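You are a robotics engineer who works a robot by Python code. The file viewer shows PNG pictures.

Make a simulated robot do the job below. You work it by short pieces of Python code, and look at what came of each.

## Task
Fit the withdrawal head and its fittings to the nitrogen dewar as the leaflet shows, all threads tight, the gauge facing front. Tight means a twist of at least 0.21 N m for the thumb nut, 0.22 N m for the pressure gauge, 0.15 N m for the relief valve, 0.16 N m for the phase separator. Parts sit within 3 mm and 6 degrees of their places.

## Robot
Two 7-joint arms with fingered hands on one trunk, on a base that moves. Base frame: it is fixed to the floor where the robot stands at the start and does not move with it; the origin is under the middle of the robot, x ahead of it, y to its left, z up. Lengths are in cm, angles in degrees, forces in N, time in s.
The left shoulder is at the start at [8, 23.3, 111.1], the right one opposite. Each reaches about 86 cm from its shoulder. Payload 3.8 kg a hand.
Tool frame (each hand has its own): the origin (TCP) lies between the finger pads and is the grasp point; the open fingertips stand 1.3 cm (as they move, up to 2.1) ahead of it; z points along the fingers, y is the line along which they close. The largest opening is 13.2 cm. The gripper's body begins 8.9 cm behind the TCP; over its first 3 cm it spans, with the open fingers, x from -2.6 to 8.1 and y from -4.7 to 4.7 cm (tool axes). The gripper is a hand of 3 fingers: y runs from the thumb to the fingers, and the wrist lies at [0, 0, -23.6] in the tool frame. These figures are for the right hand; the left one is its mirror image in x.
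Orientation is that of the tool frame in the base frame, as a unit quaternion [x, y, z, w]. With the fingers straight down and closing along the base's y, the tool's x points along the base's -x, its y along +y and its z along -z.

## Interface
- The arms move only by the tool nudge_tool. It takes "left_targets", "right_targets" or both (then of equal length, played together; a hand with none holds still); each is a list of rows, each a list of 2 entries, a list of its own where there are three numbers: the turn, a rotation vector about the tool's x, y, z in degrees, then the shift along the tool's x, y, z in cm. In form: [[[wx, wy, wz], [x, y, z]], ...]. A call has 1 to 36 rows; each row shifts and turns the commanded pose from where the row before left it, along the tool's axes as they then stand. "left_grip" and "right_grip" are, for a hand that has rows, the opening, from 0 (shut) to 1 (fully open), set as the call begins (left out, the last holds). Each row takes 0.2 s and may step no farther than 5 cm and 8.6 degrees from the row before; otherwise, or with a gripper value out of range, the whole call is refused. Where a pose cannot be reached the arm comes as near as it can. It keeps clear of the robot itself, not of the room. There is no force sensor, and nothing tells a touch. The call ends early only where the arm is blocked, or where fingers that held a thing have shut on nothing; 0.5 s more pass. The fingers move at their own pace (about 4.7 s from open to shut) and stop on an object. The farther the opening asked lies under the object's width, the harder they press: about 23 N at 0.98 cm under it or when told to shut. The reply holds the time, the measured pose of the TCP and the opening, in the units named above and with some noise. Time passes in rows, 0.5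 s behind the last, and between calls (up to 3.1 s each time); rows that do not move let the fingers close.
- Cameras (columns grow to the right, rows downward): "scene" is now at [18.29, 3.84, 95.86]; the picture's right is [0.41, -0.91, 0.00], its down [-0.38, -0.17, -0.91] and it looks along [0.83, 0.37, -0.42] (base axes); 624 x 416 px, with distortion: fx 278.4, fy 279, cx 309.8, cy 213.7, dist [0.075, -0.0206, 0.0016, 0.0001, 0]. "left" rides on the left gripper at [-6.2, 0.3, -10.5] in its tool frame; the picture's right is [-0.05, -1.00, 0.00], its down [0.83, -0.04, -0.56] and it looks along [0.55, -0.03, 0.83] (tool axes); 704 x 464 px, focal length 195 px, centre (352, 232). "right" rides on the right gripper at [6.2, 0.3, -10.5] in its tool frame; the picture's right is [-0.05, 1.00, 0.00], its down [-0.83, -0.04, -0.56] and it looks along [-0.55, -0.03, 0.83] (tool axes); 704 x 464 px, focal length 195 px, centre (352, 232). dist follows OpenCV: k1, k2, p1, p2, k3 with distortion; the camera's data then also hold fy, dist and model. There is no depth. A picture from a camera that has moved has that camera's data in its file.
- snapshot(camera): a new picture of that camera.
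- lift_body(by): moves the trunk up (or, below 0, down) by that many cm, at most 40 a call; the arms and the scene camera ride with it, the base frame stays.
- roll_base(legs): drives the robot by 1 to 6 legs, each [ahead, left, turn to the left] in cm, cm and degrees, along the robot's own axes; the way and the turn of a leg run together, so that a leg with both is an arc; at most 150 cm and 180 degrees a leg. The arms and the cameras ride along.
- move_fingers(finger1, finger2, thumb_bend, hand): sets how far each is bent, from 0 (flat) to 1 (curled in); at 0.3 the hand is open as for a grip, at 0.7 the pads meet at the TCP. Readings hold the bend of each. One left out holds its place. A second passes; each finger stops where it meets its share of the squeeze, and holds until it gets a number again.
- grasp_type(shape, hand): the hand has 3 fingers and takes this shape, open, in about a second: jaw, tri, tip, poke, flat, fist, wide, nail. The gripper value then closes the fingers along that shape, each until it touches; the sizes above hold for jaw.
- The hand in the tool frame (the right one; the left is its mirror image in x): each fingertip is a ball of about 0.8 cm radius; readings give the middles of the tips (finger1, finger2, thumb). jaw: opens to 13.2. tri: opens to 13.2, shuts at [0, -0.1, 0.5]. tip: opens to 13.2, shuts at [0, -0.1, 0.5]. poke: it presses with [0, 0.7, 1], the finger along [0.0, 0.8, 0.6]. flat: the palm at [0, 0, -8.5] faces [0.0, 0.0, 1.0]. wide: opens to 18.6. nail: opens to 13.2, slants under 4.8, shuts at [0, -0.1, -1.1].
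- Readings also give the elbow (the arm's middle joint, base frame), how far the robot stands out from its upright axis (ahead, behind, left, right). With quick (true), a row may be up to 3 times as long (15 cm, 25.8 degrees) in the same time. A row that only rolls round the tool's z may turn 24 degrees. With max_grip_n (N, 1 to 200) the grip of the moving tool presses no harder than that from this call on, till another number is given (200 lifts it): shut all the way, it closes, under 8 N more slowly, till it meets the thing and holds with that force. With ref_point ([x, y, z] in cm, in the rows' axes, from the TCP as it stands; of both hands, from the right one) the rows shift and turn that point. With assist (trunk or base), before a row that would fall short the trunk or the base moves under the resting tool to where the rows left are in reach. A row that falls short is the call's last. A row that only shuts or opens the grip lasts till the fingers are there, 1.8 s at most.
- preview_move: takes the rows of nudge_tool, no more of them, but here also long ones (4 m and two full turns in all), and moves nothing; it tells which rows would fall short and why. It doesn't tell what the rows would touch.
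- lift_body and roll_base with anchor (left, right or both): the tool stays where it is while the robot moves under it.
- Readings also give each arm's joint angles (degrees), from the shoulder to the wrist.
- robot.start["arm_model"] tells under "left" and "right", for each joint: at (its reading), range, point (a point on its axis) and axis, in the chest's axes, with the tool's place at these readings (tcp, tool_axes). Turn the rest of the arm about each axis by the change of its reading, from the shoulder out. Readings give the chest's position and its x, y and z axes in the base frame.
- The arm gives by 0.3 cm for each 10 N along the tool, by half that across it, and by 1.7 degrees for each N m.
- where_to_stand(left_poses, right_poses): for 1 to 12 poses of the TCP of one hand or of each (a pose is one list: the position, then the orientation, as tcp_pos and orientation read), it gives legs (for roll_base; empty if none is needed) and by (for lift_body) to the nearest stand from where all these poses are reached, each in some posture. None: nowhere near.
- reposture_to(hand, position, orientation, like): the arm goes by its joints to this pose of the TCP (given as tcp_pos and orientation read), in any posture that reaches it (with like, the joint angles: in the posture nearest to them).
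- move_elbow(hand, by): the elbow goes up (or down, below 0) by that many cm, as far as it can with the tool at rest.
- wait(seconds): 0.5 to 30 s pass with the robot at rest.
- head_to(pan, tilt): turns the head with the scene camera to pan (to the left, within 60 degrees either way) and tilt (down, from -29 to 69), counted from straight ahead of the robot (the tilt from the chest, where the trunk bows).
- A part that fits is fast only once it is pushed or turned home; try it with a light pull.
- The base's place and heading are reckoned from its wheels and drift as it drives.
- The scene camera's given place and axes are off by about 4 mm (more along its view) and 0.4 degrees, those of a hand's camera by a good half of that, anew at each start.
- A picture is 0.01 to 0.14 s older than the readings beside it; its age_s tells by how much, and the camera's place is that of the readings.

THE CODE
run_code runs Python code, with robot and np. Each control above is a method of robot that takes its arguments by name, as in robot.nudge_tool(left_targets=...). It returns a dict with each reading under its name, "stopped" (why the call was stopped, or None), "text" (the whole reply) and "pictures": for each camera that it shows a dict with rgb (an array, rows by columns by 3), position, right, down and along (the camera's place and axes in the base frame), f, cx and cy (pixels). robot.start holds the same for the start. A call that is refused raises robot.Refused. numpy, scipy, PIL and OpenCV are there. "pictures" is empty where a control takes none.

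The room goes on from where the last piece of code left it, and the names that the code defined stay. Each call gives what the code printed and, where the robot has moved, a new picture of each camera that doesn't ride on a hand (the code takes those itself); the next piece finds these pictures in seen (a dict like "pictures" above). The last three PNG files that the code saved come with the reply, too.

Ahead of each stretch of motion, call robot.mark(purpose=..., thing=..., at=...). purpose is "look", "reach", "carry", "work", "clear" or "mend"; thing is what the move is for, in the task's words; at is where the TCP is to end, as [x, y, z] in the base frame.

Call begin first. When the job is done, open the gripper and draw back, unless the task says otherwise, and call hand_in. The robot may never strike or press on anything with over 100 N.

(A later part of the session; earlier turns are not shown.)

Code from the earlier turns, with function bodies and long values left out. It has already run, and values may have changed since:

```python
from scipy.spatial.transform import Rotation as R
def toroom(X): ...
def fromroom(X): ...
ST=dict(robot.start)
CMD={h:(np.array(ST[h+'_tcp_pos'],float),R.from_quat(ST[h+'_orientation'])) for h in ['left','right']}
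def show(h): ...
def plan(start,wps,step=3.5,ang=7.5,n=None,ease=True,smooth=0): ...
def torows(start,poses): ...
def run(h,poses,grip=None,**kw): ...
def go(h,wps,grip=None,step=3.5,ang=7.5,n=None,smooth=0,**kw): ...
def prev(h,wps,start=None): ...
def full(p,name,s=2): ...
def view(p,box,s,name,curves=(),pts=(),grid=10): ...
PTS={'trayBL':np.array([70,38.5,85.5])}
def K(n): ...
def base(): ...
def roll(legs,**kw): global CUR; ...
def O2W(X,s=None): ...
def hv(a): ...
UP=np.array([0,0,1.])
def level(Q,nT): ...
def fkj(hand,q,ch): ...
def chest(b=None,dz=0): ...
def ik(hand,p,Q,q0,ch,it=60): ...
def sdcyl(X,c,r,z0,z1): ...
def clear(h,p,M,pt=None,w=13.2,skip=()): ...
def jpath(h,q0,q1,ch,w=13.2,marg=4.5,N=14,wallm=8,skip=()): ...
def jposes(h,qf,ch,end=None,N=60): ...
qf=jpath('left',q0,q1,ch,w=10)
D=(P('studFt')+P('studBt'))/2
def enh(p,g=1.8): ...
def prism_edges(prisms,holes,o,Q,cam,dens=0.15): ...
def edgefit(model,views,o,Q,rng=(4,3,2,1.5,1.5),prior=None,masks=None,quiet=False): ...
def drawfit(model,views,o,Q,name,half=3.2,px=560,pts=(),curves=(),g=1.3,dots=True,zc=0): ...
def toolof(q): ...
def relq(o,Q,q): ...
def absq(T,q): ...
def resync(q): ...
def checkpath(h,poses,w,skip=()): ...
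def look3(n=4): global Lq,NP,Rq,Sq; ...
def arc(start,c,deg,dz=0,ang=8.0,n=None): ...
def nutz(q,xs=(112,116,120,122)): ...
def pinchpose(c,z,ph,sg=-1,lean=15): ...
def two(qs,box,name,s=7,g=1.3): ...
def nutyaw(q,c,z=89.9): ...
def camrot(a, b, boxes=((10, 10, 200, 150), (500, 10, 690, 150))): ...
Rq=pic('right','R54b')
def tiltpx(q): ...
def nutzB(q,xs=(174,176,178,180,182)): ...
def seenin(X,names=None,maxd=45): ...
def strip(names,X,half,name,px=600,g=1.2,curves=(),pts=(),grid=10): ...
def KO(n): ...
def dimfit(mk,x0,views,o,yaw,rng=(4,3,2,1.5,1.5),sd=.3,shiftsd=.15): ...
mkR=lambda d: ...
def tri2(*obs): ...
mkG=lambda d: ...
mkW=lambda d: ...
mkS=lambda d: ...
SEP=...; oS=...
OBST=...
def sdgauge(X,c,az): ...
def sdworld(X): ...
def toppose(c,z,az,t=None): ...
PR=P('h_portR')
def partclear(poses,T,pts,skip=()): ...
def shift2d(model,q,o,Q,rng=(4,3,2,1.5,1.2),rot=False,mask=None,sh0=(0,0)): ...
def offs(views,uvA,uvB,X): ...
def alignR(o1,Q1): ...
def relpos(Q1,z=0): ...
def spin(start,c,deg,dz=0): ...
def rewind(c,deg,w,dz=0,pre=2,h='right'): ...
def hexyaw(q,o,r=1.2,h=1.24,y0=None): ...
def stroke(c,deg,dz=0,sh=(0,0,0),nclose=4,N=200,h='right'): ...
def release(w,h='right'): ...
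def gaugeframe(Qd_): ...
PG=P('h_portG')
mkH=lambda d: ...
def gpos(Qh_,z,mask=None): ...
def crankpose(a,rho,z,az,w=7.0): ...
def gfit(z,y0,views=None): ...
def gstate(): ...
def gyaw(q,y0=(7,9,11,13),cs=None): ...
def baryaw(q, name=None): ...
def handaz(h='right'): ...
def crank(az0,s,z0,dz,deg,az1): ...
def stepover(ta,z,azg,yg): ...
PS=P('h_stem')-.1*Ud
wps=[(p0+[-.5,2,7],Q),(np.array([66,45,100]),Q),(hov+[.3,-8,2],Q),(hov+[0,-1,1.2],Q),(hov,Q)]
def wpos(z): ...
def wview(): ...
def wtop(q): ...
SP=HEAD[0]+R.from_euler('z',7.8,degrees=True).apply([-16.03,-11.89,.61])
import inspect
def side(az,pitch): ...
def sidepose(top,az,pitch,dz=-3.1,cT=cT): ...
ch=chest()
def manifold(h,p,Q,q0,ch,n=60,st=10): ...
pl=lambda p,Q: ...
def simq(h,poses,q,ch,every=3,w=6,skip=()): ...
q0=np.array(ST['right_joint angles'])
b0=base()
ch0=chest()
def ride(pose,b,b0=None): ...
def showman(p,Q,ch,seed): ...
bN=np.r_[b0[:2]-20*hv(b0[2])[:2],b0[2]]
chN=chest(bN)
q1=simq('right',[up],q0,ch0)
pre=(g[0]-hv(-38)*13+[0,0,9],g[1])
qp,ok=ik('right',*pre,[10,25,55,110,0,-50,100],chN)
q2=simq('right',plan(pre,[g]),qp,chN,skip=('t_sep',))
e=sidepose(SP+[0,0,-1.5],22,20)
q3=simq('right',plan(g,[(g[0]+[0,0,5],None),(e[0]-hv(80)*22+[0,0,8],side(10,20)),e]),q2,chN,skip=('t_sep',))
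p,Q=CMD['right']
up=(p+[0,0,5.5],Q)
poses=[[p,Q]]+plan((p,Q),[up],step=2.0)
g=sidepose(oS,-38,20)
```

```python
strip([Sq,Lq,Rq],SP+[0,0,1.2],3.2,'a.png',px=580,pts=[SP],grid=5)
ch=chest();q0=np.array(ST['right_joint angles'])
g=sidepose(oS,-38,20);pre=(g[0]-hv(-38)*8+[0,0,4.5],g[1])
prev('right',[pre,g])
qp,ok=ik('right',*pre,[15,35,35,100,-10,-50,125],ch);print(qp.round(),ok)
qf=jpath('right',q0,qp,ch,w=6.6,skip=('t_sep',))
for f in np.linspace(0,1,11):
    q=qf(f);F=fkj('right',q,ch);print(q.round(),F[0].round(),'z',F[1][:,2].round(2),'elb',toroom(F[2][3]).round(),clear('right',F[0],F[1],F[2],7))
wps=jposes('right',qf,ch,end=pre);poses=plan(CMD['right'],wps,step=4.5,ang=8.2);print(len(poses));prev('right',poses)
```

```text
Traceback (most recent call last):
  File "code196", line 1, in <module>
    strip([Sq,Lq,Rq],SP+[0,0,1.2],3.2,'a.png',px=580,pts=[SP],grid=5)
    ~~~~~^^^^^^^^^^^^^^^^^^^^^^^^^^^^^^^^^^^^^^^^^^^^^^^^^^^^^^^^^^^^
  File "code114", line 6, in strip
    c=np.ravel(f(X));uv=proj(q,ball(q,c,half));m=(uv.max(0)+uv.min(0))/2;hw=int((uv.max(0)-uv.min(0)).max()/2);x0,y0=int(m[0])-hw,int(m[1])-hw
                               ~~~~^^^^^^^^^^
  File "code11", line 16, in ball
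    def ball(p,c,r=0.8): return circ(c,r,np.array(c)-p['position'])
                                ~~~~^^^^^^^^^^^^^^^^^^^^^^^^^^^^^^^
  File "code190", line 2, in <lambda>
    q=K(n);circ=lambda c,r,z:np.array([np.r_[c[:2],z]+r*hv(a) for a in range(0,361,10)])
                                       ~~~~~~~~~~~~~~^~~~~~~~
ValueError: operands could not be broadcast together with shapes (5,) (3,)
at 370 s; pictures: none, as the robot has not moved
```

```python
import linecache
src=''.join(linecache.getlines('code11'));i=src.find('def circ');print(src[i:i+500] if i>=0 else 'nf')
def circ(c,r,n=(0,0,1),N=48):
    n=np.array(n,float);n/=np.linalg.norm(n);a=np.cross(n,[1,0,0] if abs(n[0])<.9 else [0,1,0]);a/=np.linalg.norm(a);b=np.cross(n,a);t=np.linspace(0,2*np.pi,N+1)[:,None]
    return np.array(c,float)+r*(np.cos(t)*a+np.sin(t)*b)
strip([Sq,Lq,Rq],SP+[0,0,1.2],3.2,'a.png',px=580,pts=[SP],grid=5)
ch=chest();q0=np.array(ST['right_joint angles'])
g=sidepose(oS,-38,20);pre=(g[0]-hv(-38)*8+[0,0,4.5],g[1])
prev('right',[pre,g])
qp,ok=ik('right',*pre,[15,35,35,100,-10,-50,125],ch);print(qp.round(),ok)
qf=jpath('right',q0,qp,ch,w=6.6,skip=('t_sep',))
for f in np.linspace(0,1,11):
    q=qf(f);F=fkj('right',q,ch);print(q.round(),F[0].round(),'z',F[1][:,2].round(2),'elb',toroom(F[2][3]).round(),clear('right',F[0],F[1],F[2],7))
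wps=jposes('right',qf,ch,end=pre);poses=plan(CMD['right'],wps,step=4.5,ang=8.2);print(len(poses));prev('right',poses)
```

```text
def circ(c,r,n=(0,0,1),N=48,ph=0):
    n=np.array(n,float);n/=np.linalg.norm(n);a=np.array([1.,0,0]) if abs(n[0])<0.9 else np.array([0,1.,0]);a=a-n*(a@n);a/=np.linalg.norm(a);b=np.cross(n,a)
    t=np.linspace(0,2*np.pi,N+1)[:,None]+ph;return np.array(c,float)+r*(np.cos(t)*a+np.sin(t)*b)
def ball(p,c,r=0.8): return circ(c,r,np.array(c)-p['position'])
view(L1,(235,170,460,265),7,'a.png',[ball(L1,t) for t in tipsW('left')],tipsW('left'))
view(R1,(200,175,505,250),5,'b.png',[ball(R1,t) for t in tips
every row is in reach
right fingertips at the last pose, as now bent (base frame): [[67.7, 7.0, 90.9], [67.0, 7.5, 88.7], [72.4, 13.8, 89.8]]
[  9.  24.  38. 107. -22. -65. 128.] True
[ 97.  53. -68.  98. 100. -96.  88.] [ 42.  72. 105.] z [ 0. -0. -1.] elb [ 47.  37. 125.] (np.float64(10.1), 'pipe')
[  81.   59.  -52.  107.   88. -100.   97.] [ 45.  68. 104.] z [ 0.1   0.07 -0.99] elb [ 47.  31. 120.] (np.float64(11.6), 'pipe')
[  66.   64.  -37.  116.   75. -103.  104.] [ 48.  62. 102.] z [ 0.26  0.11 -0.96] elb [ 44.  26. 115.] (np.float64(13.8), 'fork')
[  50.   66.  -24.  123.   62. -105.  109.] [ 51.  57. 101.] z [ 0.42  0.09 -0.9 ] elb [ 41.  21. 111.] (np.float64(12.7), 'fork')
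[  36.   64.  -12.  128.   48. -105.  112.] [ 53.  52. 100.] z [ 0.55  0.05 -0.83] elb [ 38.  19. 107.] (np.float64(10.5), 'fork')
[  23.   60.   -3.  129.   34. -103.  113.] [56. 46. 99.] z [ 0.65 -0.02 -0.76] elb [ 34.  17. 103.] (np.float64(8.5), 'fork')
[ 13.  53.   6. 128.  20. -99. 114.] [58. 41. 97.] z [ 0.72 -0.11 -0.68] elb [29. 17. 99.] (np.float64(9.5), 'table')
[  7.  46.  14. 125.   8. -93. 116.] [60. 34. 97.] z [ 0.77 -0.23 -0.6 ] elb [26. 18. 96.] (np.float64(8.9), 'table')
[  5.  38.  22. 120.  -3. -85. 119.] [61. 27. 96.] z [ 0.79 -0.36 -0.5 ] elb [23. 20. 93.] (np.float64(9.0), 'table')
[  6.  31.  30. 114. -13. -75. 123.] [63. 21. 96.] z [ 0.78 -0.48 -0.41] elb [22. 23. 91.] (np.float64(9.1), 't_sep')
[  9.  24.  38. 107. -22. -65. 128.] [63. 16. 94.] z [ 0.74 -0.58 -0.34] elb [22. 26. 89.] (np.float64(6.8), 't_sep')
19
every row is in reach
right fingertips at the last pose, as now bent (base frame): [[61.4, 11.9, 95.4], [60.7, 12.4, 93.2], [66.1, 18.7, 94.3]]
at 370 s; pictures: scene, a.png
```

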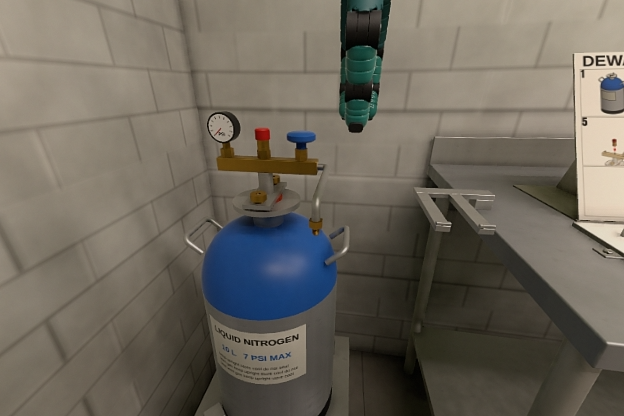

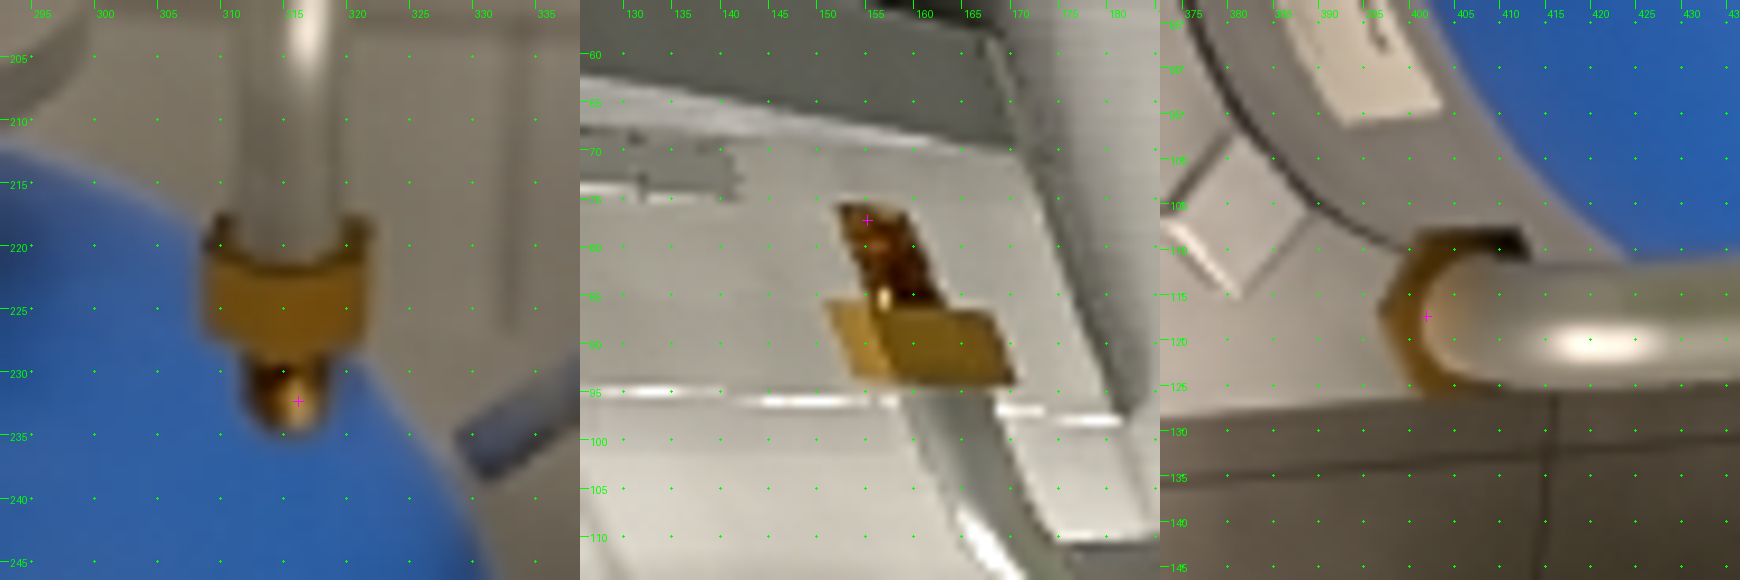

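```python
exec(src[i:src.find('def ball')])
e=sidepose(SP+[0,0,-1.5],22,20)
chain=poses+[g,(g[0]+[0,0,5],g[1]),(e[0]-hv(85)*22+[0,0,8],side(10,20)),e]+arc(e,SP,78,2.5,n=4)
prev('right',chain)
r=robot.preview_move(right_targets=torows(CMD['right'],chain));print({k:v for k,v in r.items() if k not in('pictures','text')})
```

```text
every row is in reach
right fingertips at the last pose, as now bent (base frame): [[51.8, 78.8, 87.9], [51.9, 78.0, 85.7], [43.7, 76.9, 86.9]]
{'stopped': None, 'every row is in reach': '', 'right fingertips at the last pose, as now bent (base frame)': [[51.8, 78.8, 87.9], [51.9, 78.0, 85.7], [43.7, 76.9, 86.9]]}
at 370 s; pictures: scene
```

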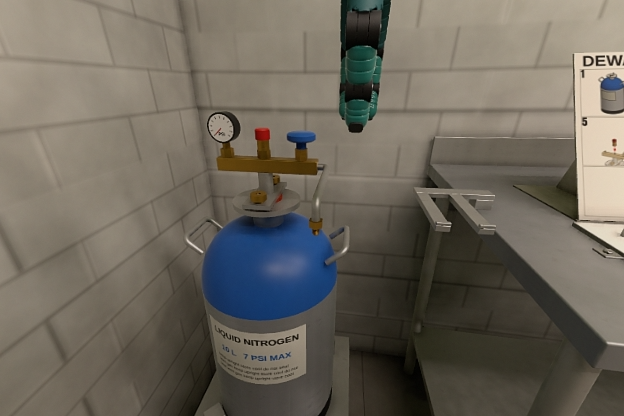

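```python
pre2=(g[0]-hv(-38)*4.0+[0,0,1.8],g[1])
poses=plan(CMD['right'],wps+[pre2],step=4.2,ang=8.0,smooth=1);checkpath('right',poses,6.5)
robot.mark(purpose='reach',thing='phase separator',at=[float(v) for v in g[0]])
run('right',poses,grip=5.2/13.2);show('right');look3()
view(enh(Rq,0.9),(0,0,704,464),2,'a.png',pts=[oS],grid=50)
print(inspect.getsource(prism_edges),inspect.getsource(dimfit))
drawfit(SEP,[Rq],oS,R.from_euler('z',7,degrees=True),'b.png',half=4.5,px=900,g=1,zc=-3)
```

```text
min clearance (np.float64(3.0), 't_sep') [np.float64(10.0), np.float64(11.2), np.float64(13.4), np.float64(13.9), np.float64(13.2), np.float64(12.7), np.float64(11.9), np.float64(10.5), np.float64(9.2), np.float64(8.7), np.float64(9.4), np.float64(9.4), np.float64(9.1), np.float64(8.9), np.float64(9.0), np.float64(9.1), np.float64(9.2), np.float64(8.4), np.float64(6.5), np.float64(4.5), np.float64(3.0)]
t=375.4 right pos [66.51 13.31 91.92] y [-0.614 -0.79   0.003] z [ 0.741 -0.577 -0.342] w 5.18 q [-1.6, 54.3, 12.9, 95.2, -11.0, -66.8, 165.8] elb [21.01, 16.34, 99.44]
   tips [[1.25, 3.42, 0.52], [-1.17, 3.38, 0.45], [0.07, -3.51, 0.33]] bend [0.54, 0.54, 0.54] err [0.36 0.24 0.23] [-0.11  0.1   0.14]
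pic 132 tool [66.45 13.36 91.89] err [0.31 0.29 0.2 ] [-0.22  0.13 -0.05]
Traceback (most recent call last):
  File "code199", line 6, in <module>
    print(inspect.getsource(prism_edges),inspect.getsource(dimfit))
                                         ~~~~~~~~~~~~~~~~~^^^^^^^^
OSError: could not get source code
at 375 s; pictures: scene, a.png
```

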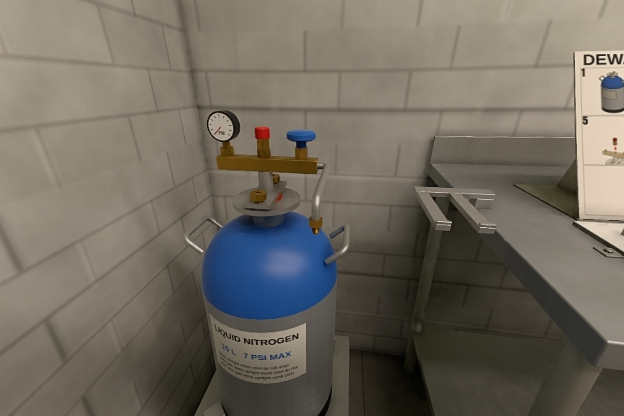

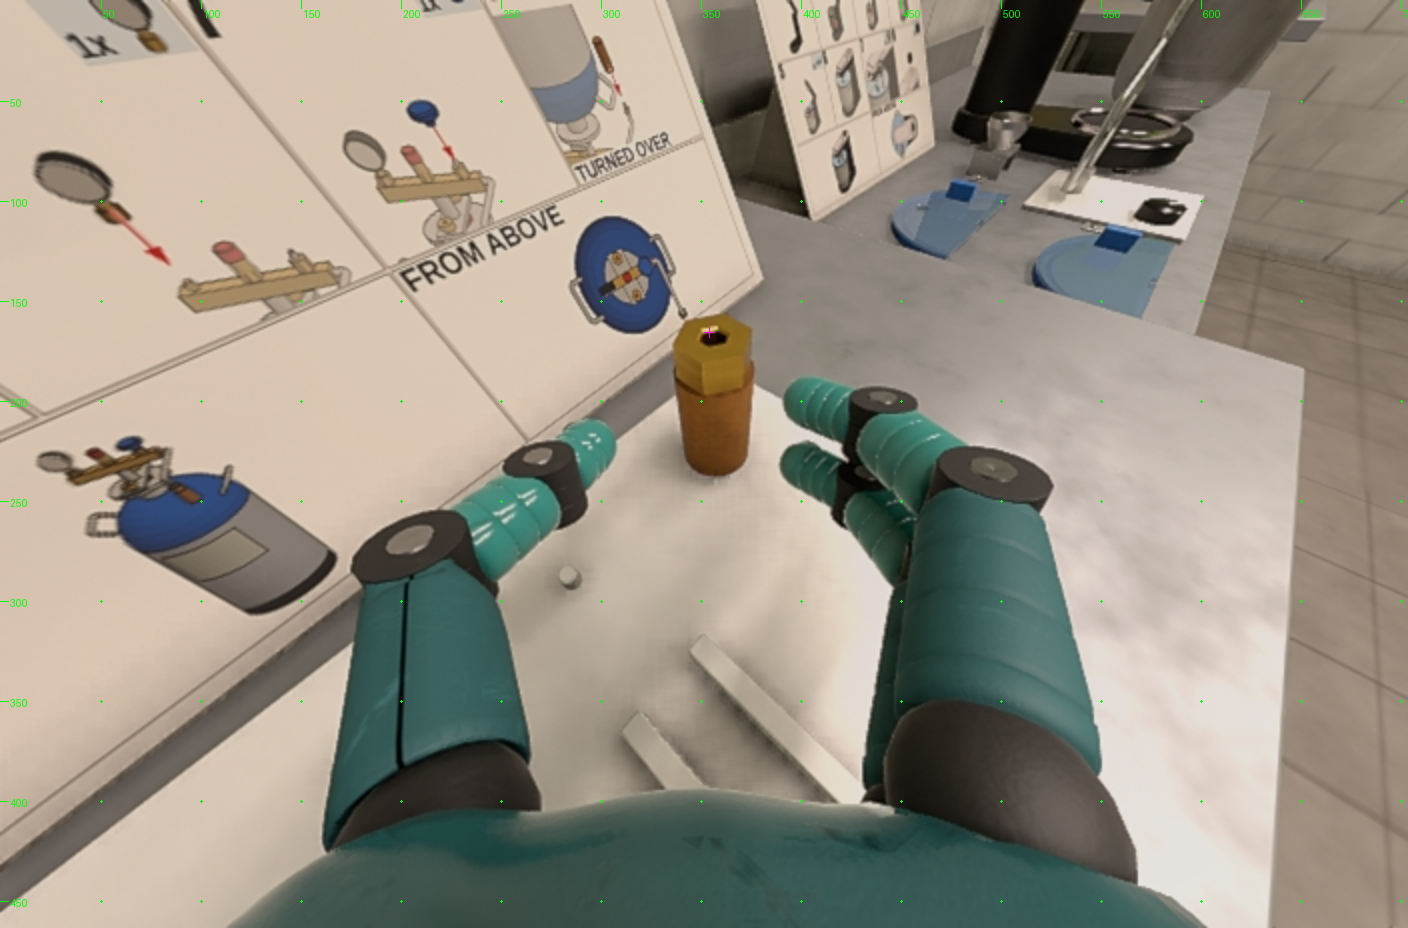

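```python
resync(Rq)
Qs=R.from_euler('z',7,degrees=True)
o1,Q1,_=edgefit(SEP,[Rq],oS,Qs,prior=np.array([1,1,.03,.1,.1,5]))
o2,Q2,_=edgefit(SEP,[Rq],o1,Qs,prior=np.array([1,1,1,.1,.1,5]))
drawfit(SEP,[Rq],o1,Q1,'b.png',half=4.5,px=900,g=1,zc=-3)
```

```text
fit [69.35 10.45 92.86] axis tilt deg [0.1 0. ] yaw 6.5 inl 177 / 203 shift [] sd [0.02 0.01 0.02 0.09 0.12 0.8 ]
fit [69.34 10.46 92.87] axis tilt deg [0. 0.] yaw 6.4 inl 179 / 203 shift [] sd [0.02 0.01 0.02 0.09 0.1  0.79]
at 375 s; pictures: b.png
```

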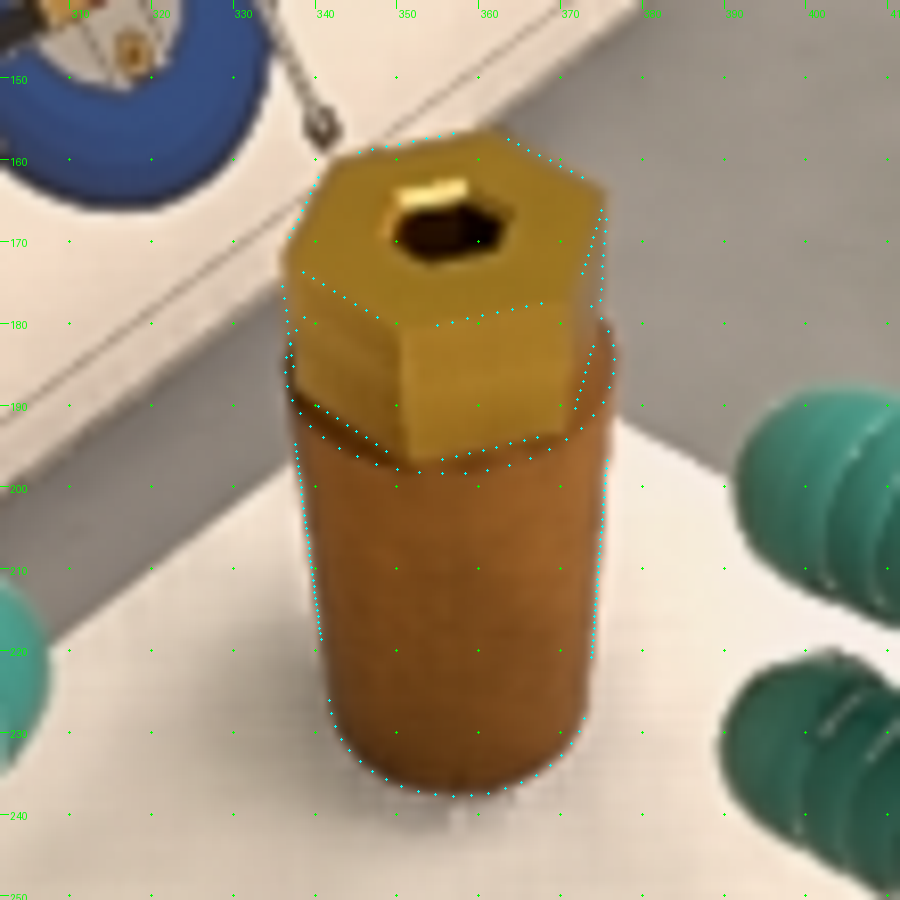

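```python
oS=np.array([69.40,10.41,92.82]);R132=Rq
g=sidepose(oS,-38,20)
go('right',[g],step=1.5);look3()
o1,Q1,_=edgefit(SEP,[Rq],oS,Qs,prior=np.array([1,1,1,.1,.1,5]))
p,Q=toolof(Rq);print('axis pt in tool',Q.inv().apply(o1+[0,0,-3.1]-p).round(2))
drawfit(SEP,[Rq],o1,Q1,'b.png',half=5,px=900,g=1,zc=-3)
```

```text
t=376.6 right pos [68.89 10.59 89.98] y [-0.613 -0.79   0.001] z [ 0.743 -0.576 -0.341] w 5.18 q [4.2, 46.5, 20.1, 84.2, -15.5, -56.2, 156.4] elb [21.75, 19.81, 96.51]
   tips [[1.25, 3.42, 0.52], [-1.17, 3.38, 0.45], [0.07, -3.51, 0.33]] bend [0.54, 0.54, 0.54] err [-0.16 -0.06  0.11] [-0.05 -0.02  0.22]
pic 133 tool [68.98 10.38 89.99] err [-0.07 -0.27  0.12] [-0.14 -0.05  0.18]
fit [69.48 10.23 92.81] axis tilt deg [0.2 0.1] yaw 5.1 inl 177 / 200 shift [] sd [0.01 0.01 0.01 0.1  0.12 0.68]
axis pt in tool [-0.1  -0.19  0.56]
at 377 s; pictures: scene, b.png
```

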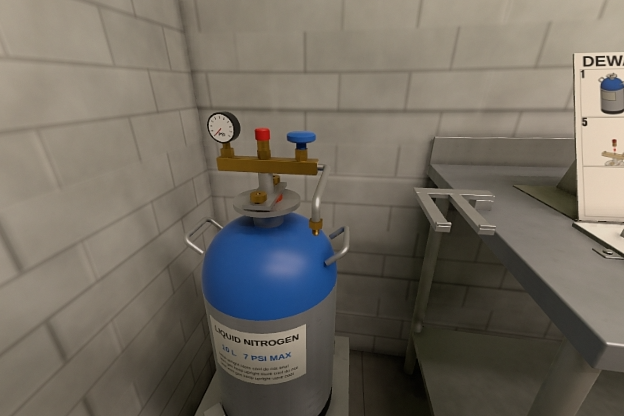

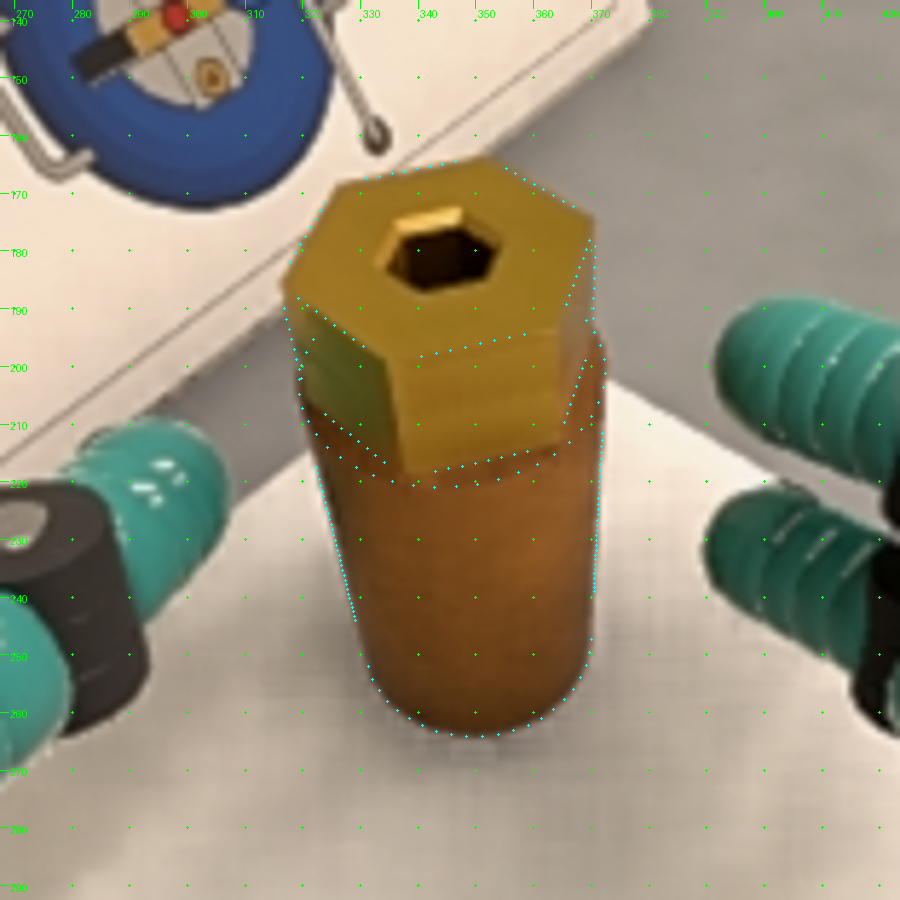

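```python
p,Q=CMD['right'];t=(p+Q.apply([-.1,-.17,.18]),Q)
run('right',[list(t)]*7,grip=0,max_grip_n=13);show('right');look3()
o1,Q1,_=edgefit(SEP,[Rq],o1,Q1,prior=np.array([1,1,1,5,5,5]))
p,Q=toolof(Rq);print('axis pt in tool',Q.inv().apply(o1+Q1.apply([0,0,-3.1])-p).round(2))
drawfit(SEP,[Rq],o1,Q1,'b.png',half=5,px=900,g=1,zc=-3)
```

```text
t=378.3 right pos [69.13 10.6  89.64] y [-0.614 -0.789 -0.001] z [ 0.742 -0.577 -0.341] w 2.64 q [5.2, 45.0, 21.5, 83.7, -16.4, -55.4, 154.7] elb [21.88, 20.7, 95.73]
   tips [[1.23, 2.12, 0.49], [-1.2, 2.02, 0.55], [-0.02, -2.16, 0.42]] bend [0.62, 0.63, 0.62] err [-0.14 -0.11 -0.08] [-0.01 -0.1   0.11]
pic 134 tool [69.17 10.56 89.65] err [-0.1  -0.14 -0.07] [-0.15 -0.07  0.11]
fit [69.47 10.45 92.74] axis tilt deg [0.1 0.2] yaw 5.5 inl 135 / 161 shift [] sd [0.01 0.01 0.01 0.1  0.13 0.66]
axis pt in tool [ 0.1  -0.08  0.29]
at 378 s; pictures: scene, b.png
```

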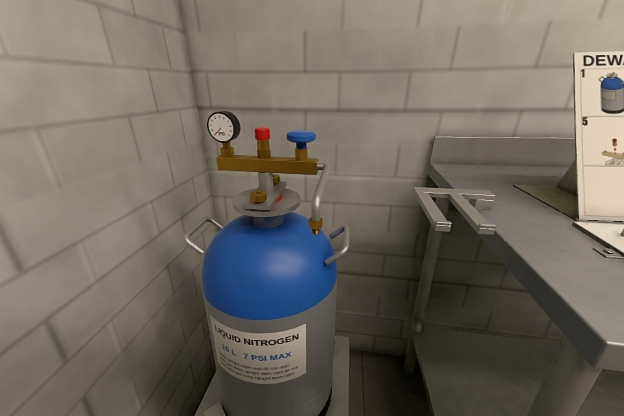

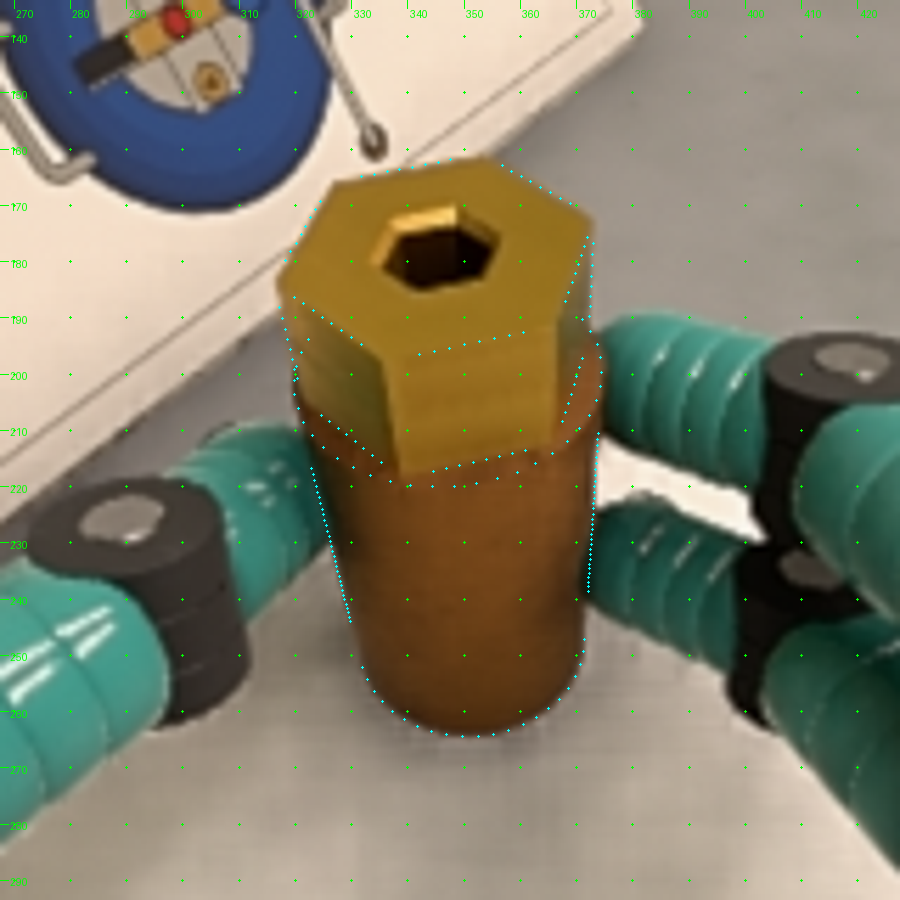

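```python
TS=relq(o1,Q1,Rq);e=sidepose(SP+[0,0,.7],24,20)
robot.mark(purpose='carry',thing='phase separator',at=[float(v) for v in e[0]])
p,Q=CMD['right'];run('right',[[p+[0,0,z],Q] for z in(.4,1.0,1.8,2.8,4)]);show('right');look3()
o1,Q1,_=edgefit(SEP,[Rq],*absq(TS,Rq),prior=np.array([1,1,1,5,5,5]));T2=relq(o1,Q1,Rq);print(TS[0],T2[0],(T2[1]*TS[1].inv()).as_rotvec(degrees=True))
drawfit(SEP,[Rq],o1,Q1,'b.png',half=7,px=900,g=1,zc=-3)
```

```text
t=379.7 right pos [69.04 10.83 93.68] y [-0.613 -0.79   0.001] z [ 0.743 -0.576 -0.341] w 2.64 q [6.4, 44.6, 26.1, 88.6, -13.3, -59.7, 146.9] elb [22.24, 20.81, 95.73]
   tips [[1.23, 2.12, 0.49], [-1.2, 2.02, 0.55], [-0.02, -2.16, 0.42]] bend [0.62, 0.63, 0.62] err [-0.23  0.12 -0.04] [-0.05 -0.02  0.22]
pic 135 tool [69.08 10.87 93.64] err [-0.18  0.16 -0.08] [-0.03  0.07  0.07]
fit [69.41 10.74 96.71] axis tilt deg [0.3 0. ] yaw 5.1 inl 140 / 161 shift [] sd [0.01 0.01 0.01 0.1  0.13 0.72]
[ 3.015 -0.09  -0.761] [ 2.994 -0.094 -0.737] [-0.375 -0.103  0.143]
at 380 s; pictures: scene, b.png
```

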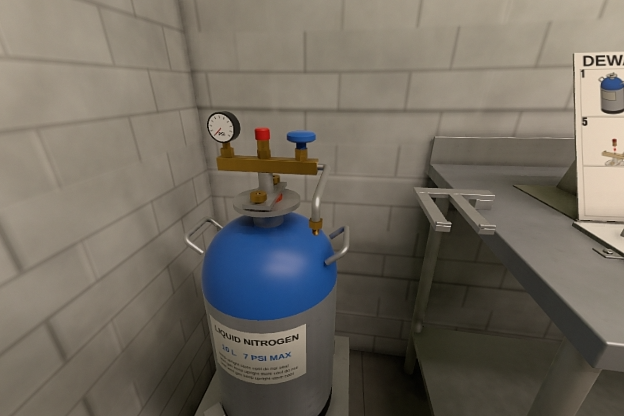

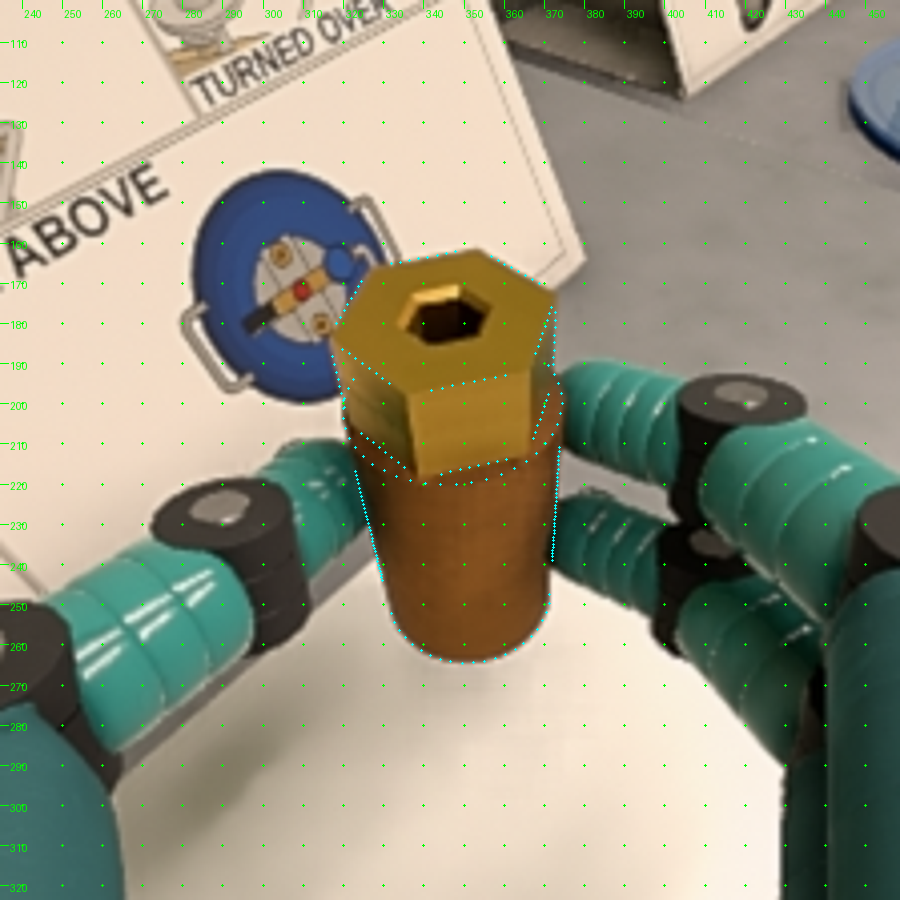

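```python
TS=T2
SPT=([(16,.45,0,1.25),(6,1.05,1.25,2.25),(16,.55,2.25,3.2)],[])
V3=[K('R131'),K('S131'),K('L131')]
oP,QP,_=edgefit(SPT,V3,SP,R.from_euler('z',7.8,degrees=True),rng=(2.5,2,1.5,1.2),prior=np.array([1,1,1,.1,.1,1]))
drawfit(SPT,V3,oP,QP,'a.png',half=2.8,zc=1.2)
def toppose_(o,az,T=None,Q=None):
    T=TS if T is None else T;Q=level(side(az,20),T[1].apply(UP)) if Q is None else Q;return np.array(o)-Q.apply(T[0]),Q
e=toppose_(oP+[0,0,-1.0],24.5);print(e[0],(e[1]*TS[1]).as_euler('ZYX',degrees=True))
wps=[(fromroom([60,20,95]),side(-15,20)),(fromroom([54,44,94]),side(10,20)),(fromroom([54,59,86]),side(22,20)),(e[0]-hv(70)*3,e[1]),e]
poses=plan(CMD['right'],wps[:-1],step=4.0,ang=7,smooth=2)+plan(wps[-2],[e],n=2)
checkpath('right',poses,2.7,skip=('t_sep',));partclear(poses,TS,[[0,0,-1.5,1.5],[0,0,-5.4,1.8]],skip=('t_sep',));prev('right',poses+arc(e,oP,76,2,n=5))
```

```text
fit [47.67 77.63 88.71] axis tilt deg [-0.  0.] yaw 7.6 inl 187 / 278 shift [-0.2  0.  -0.1  0. ] sd [0.02 0.01 0.03 0.1  0.1  0.97]
[47.41  77.421 84.642] [67.498  0.    -0.   ]
min clearance (np.float64(3.3), 'pipe') [np.float64(6.8), np.float64(7.0), np.float64(7.2), np.float64(7.4), np.float64(7.6), np.float64(7.7), np.float64(7.7), np.float64(7.6), np.float64(7.5), np.float64(7.3), np.float64(7.1), np.float64(6.7), np.float64(5.9), np.float64(5.7), np.float64(5.9), np.float64(7.4), np.float64(8.7), np.float64(6.4), np.float64(4.8), np.float64(4.3), np.float64(3.9), np.float64(3.3)]
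part [(4.7, 'table'), (4.9, 'table'), (5.2, 'table'), (5.4, 'table'), (5.6, 'table'), (5.7, 'table'), (5.7, 'table'), (5.6, 'table'), (5.4, 'table'), (5.3, 'table'), (5.1, 'table'), (4.7, 'table'), (4.5, 'table'), (5.8, 'table'), (8.2, 'table'), (8.7, 'fork'), (9.6, 'pipe'), (6.5, 'pipe'), (4.0, 'pipe'), (2.5, 'pipe'), (1.8, 'pipe'), (1.6, 'pipe')]
every row is in reach
right fingertips at the last pose, as now bent (base frame): [[49.4, 78.4, 87.6], [49.5, 77.6, 85.4], [45.3, 77.1, 86.5]]
at 380 s; pictures: scene, a.png
```

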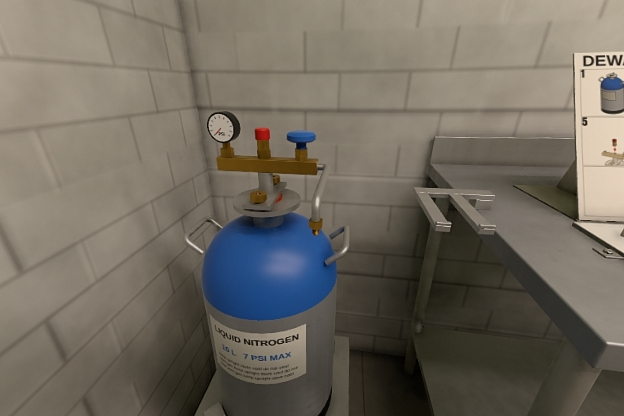

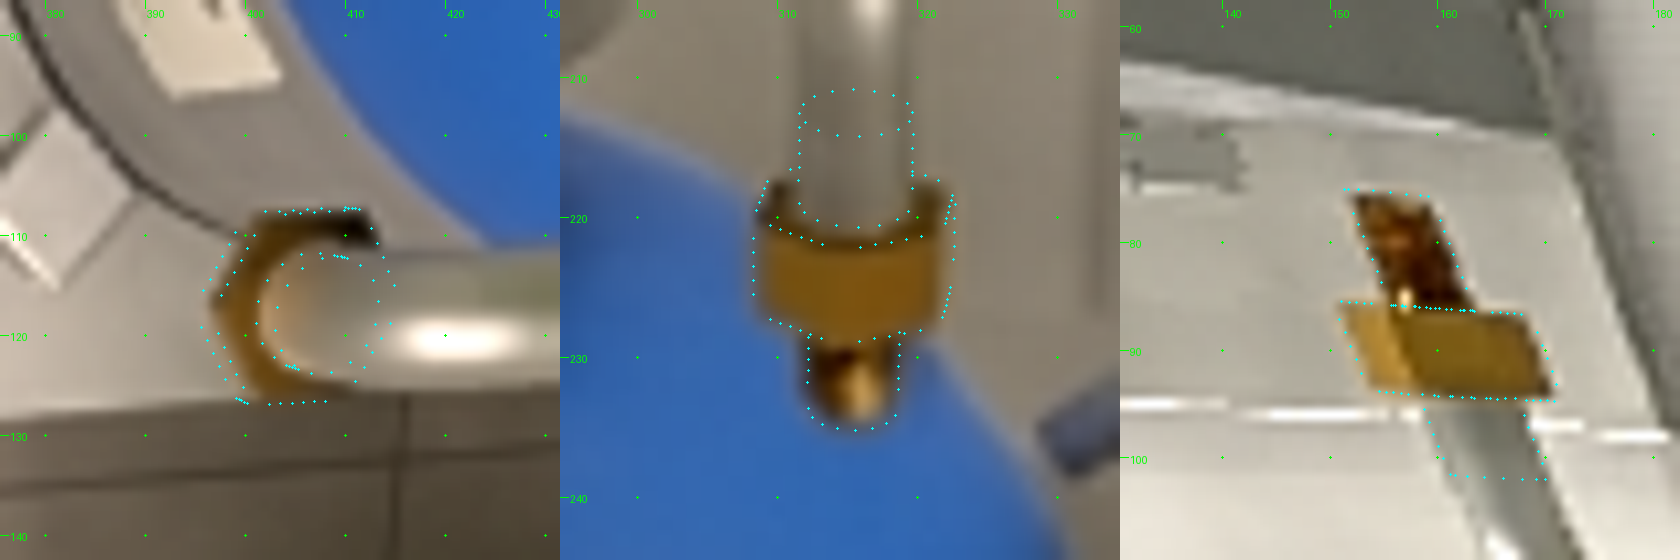

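```python
OBST.pop('t_sep',None)
run('right',poses);show('right');look3()
o1,Q1,_=edgefit(SEP,[Rq],*absq(TS,Rq),prior=np.array([1,1,1,5,5,5]));T2=relq(o1,Q1,Rq);print(TS[0],T2[0],(T2[1]*TS[1].inv()).as_rotvec(degrees=True))
drawfit(SEP,[Rq,Sq,Lq],o1,Q1,'b.png',half=6,px=600,g=1.2,zc=-1.5,pts=[oP])
full(enh(Rq,1.1),'a.png',2)
```

```text
t=384.6 right pos [47.11 77.22 84.61] y [ 0.418 -0.908  0.   ] z [ 0.855  0.393 -0.338] w 2.64 q [13.9, 6.7, -30.8, 106.6, -40.2, -55.8, 140.1] elb [14.73, 41.57, 86.24]
   tips [[1.23, 2.12, 0.49], [-1.2, 2.02, 0.55], [-0.02, -2.16, 0.42]] bend [0.62, 0.63, 0.62] err [-0.3  -0.2  -0.03] [-0.11 -0.1   0.2 ]
pic 136 tool [47.21 77.13 84.78] err [-0.2  -0.29  0.14] [-0.09 -0.11  0.01]
fit [47.42 77.35 87.83] axis tilt deg [-0.9 -0.2] yaw 67.5 inl 137 / 160 shift [] sd [0.01 0.01 0.01 0.11 0.11 0.66]
[ 2.994 -0.094 -0.737] [ 2.962 -0.103 -0.761] [-0.011  0.819 -0.095]
at 385 s; pictures: scene, b.png, a.png
```

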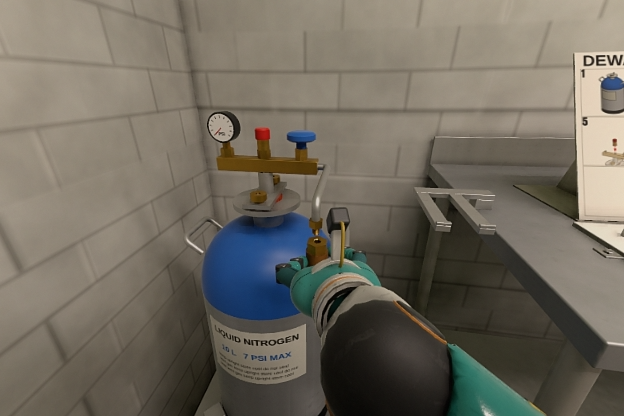

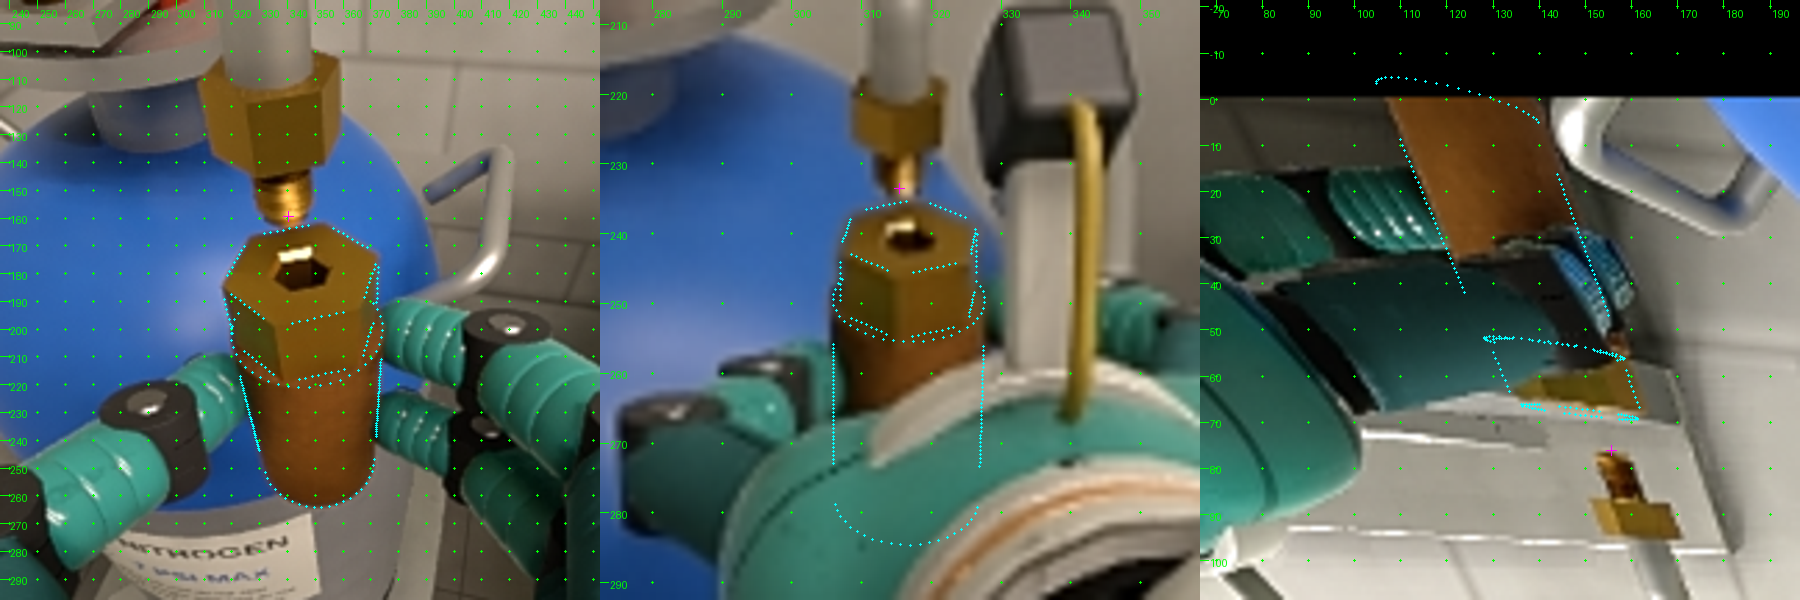

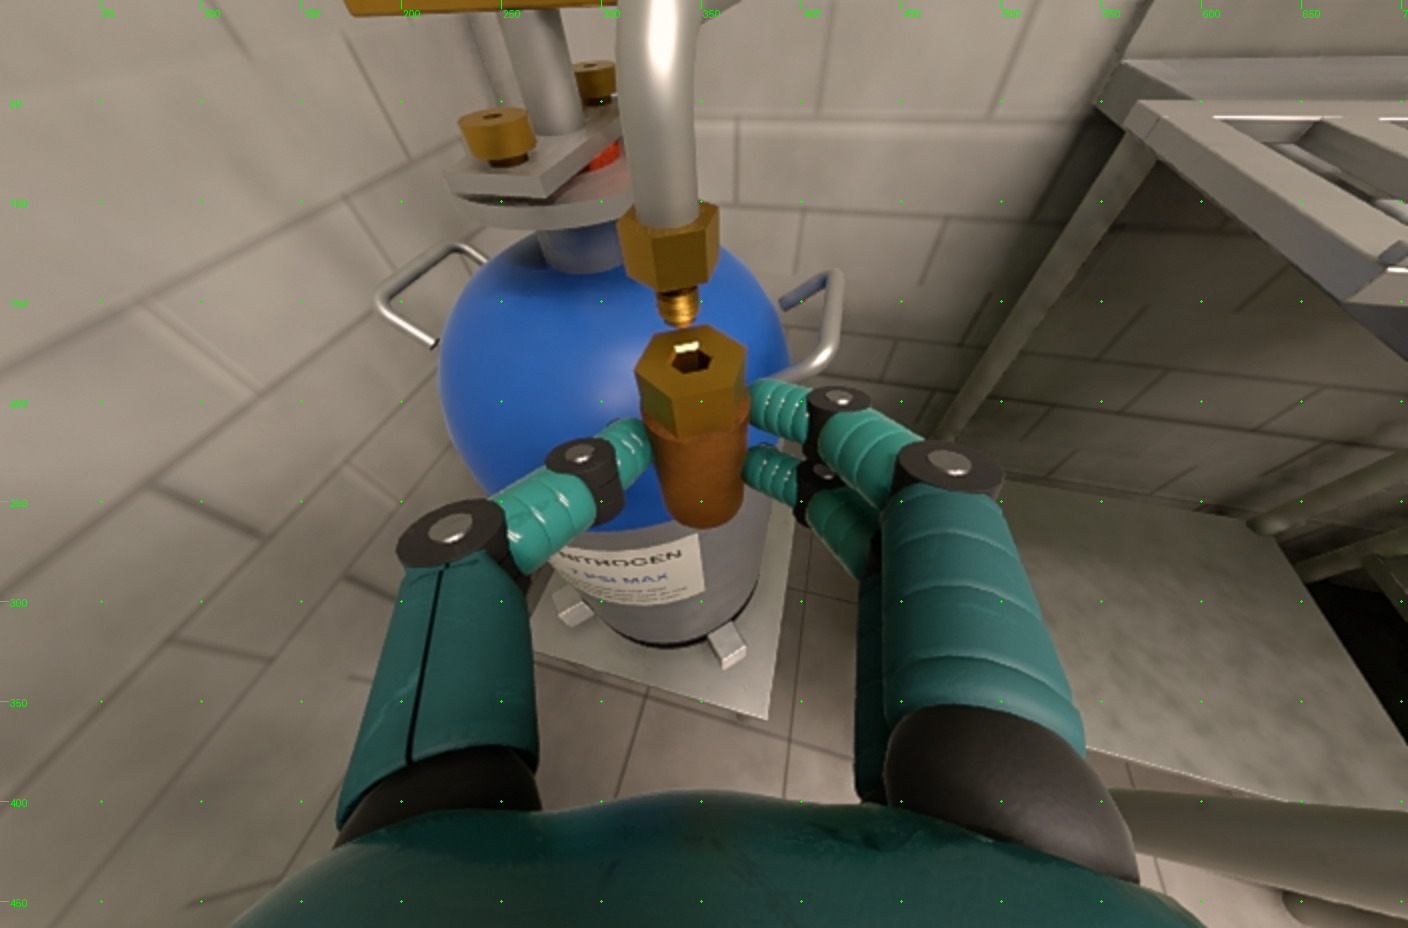

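```python
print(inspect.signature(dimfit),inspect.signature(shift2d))
best=[]
for r_ in(.98,1.02):
  for h_ in(.95,1.0,1.05):
    m=([(16,.45,0.15,1.2),(6,r_,1.2,1.2+h_),(16,.55,1.2+h_,3.4)],[])
    o,Q_,sc=edgefit(m,[Rq,Sq,Lq,K('R131')],oP+[0,0,.05],QP,rng=(3,2,1.5,1.2),prior=np.array([1,1,1,.1,.1,1]),quiet=True);print(r_,h_,o.round(2),sc);best.append((sc,m,o,Q_))
_,SPT,oP,QP=max(best,key=lambda t:t[0])
drawfit(SPT,[Rq,Sq,Lq],oP,QP,'a.png',half=3.2,zc=0,px=600,pts=[oP,o1])
V3=[Rq,Sq,Lq]
A=[shift2d(SPT,q,oP,QP) for q in V3];B=[shift2d(SEP,q,o1,Q1) for q in V3];print(A,B)
d=offs(V3,[a[0] for a in A],[b[0] for b in B],(oP+o1)/2);print(oP-o1)
```

```text
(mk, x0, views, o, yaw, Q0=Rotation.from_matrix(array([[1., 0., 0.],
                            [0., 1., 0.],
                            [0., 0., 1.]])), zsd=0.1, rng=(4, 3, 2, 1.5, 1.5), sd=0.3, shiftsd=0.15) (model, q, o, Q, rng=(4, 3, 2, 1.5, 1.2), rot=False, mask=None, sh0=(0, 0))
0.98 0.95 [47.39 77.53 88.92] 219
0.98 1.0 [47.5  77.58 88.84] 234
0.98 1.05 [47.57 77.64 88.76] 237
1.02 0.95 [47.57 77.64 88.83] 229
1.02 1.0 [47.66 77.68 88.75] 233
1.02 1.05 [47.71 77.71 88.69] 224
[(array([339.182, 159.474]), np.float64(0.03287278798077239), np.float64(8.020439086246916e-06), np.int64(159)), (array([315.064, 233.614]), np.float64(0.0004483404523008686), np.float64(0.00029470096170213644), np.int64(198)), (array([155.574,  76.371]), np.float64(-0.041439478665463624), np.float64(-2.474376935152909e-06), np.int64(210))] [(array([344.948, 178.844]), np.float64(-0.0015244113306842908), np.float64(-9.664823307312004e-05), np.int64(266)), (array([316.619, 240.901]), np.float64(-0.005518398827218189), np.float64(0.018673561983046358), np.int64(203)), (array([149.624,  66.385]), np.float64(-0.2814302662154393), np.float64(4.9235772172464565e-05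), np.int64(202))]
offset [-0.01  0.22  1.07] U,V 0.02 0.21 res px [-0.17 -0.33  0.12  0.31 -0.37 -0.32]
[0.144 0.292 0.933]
at 385 s; pictures: a.png
```

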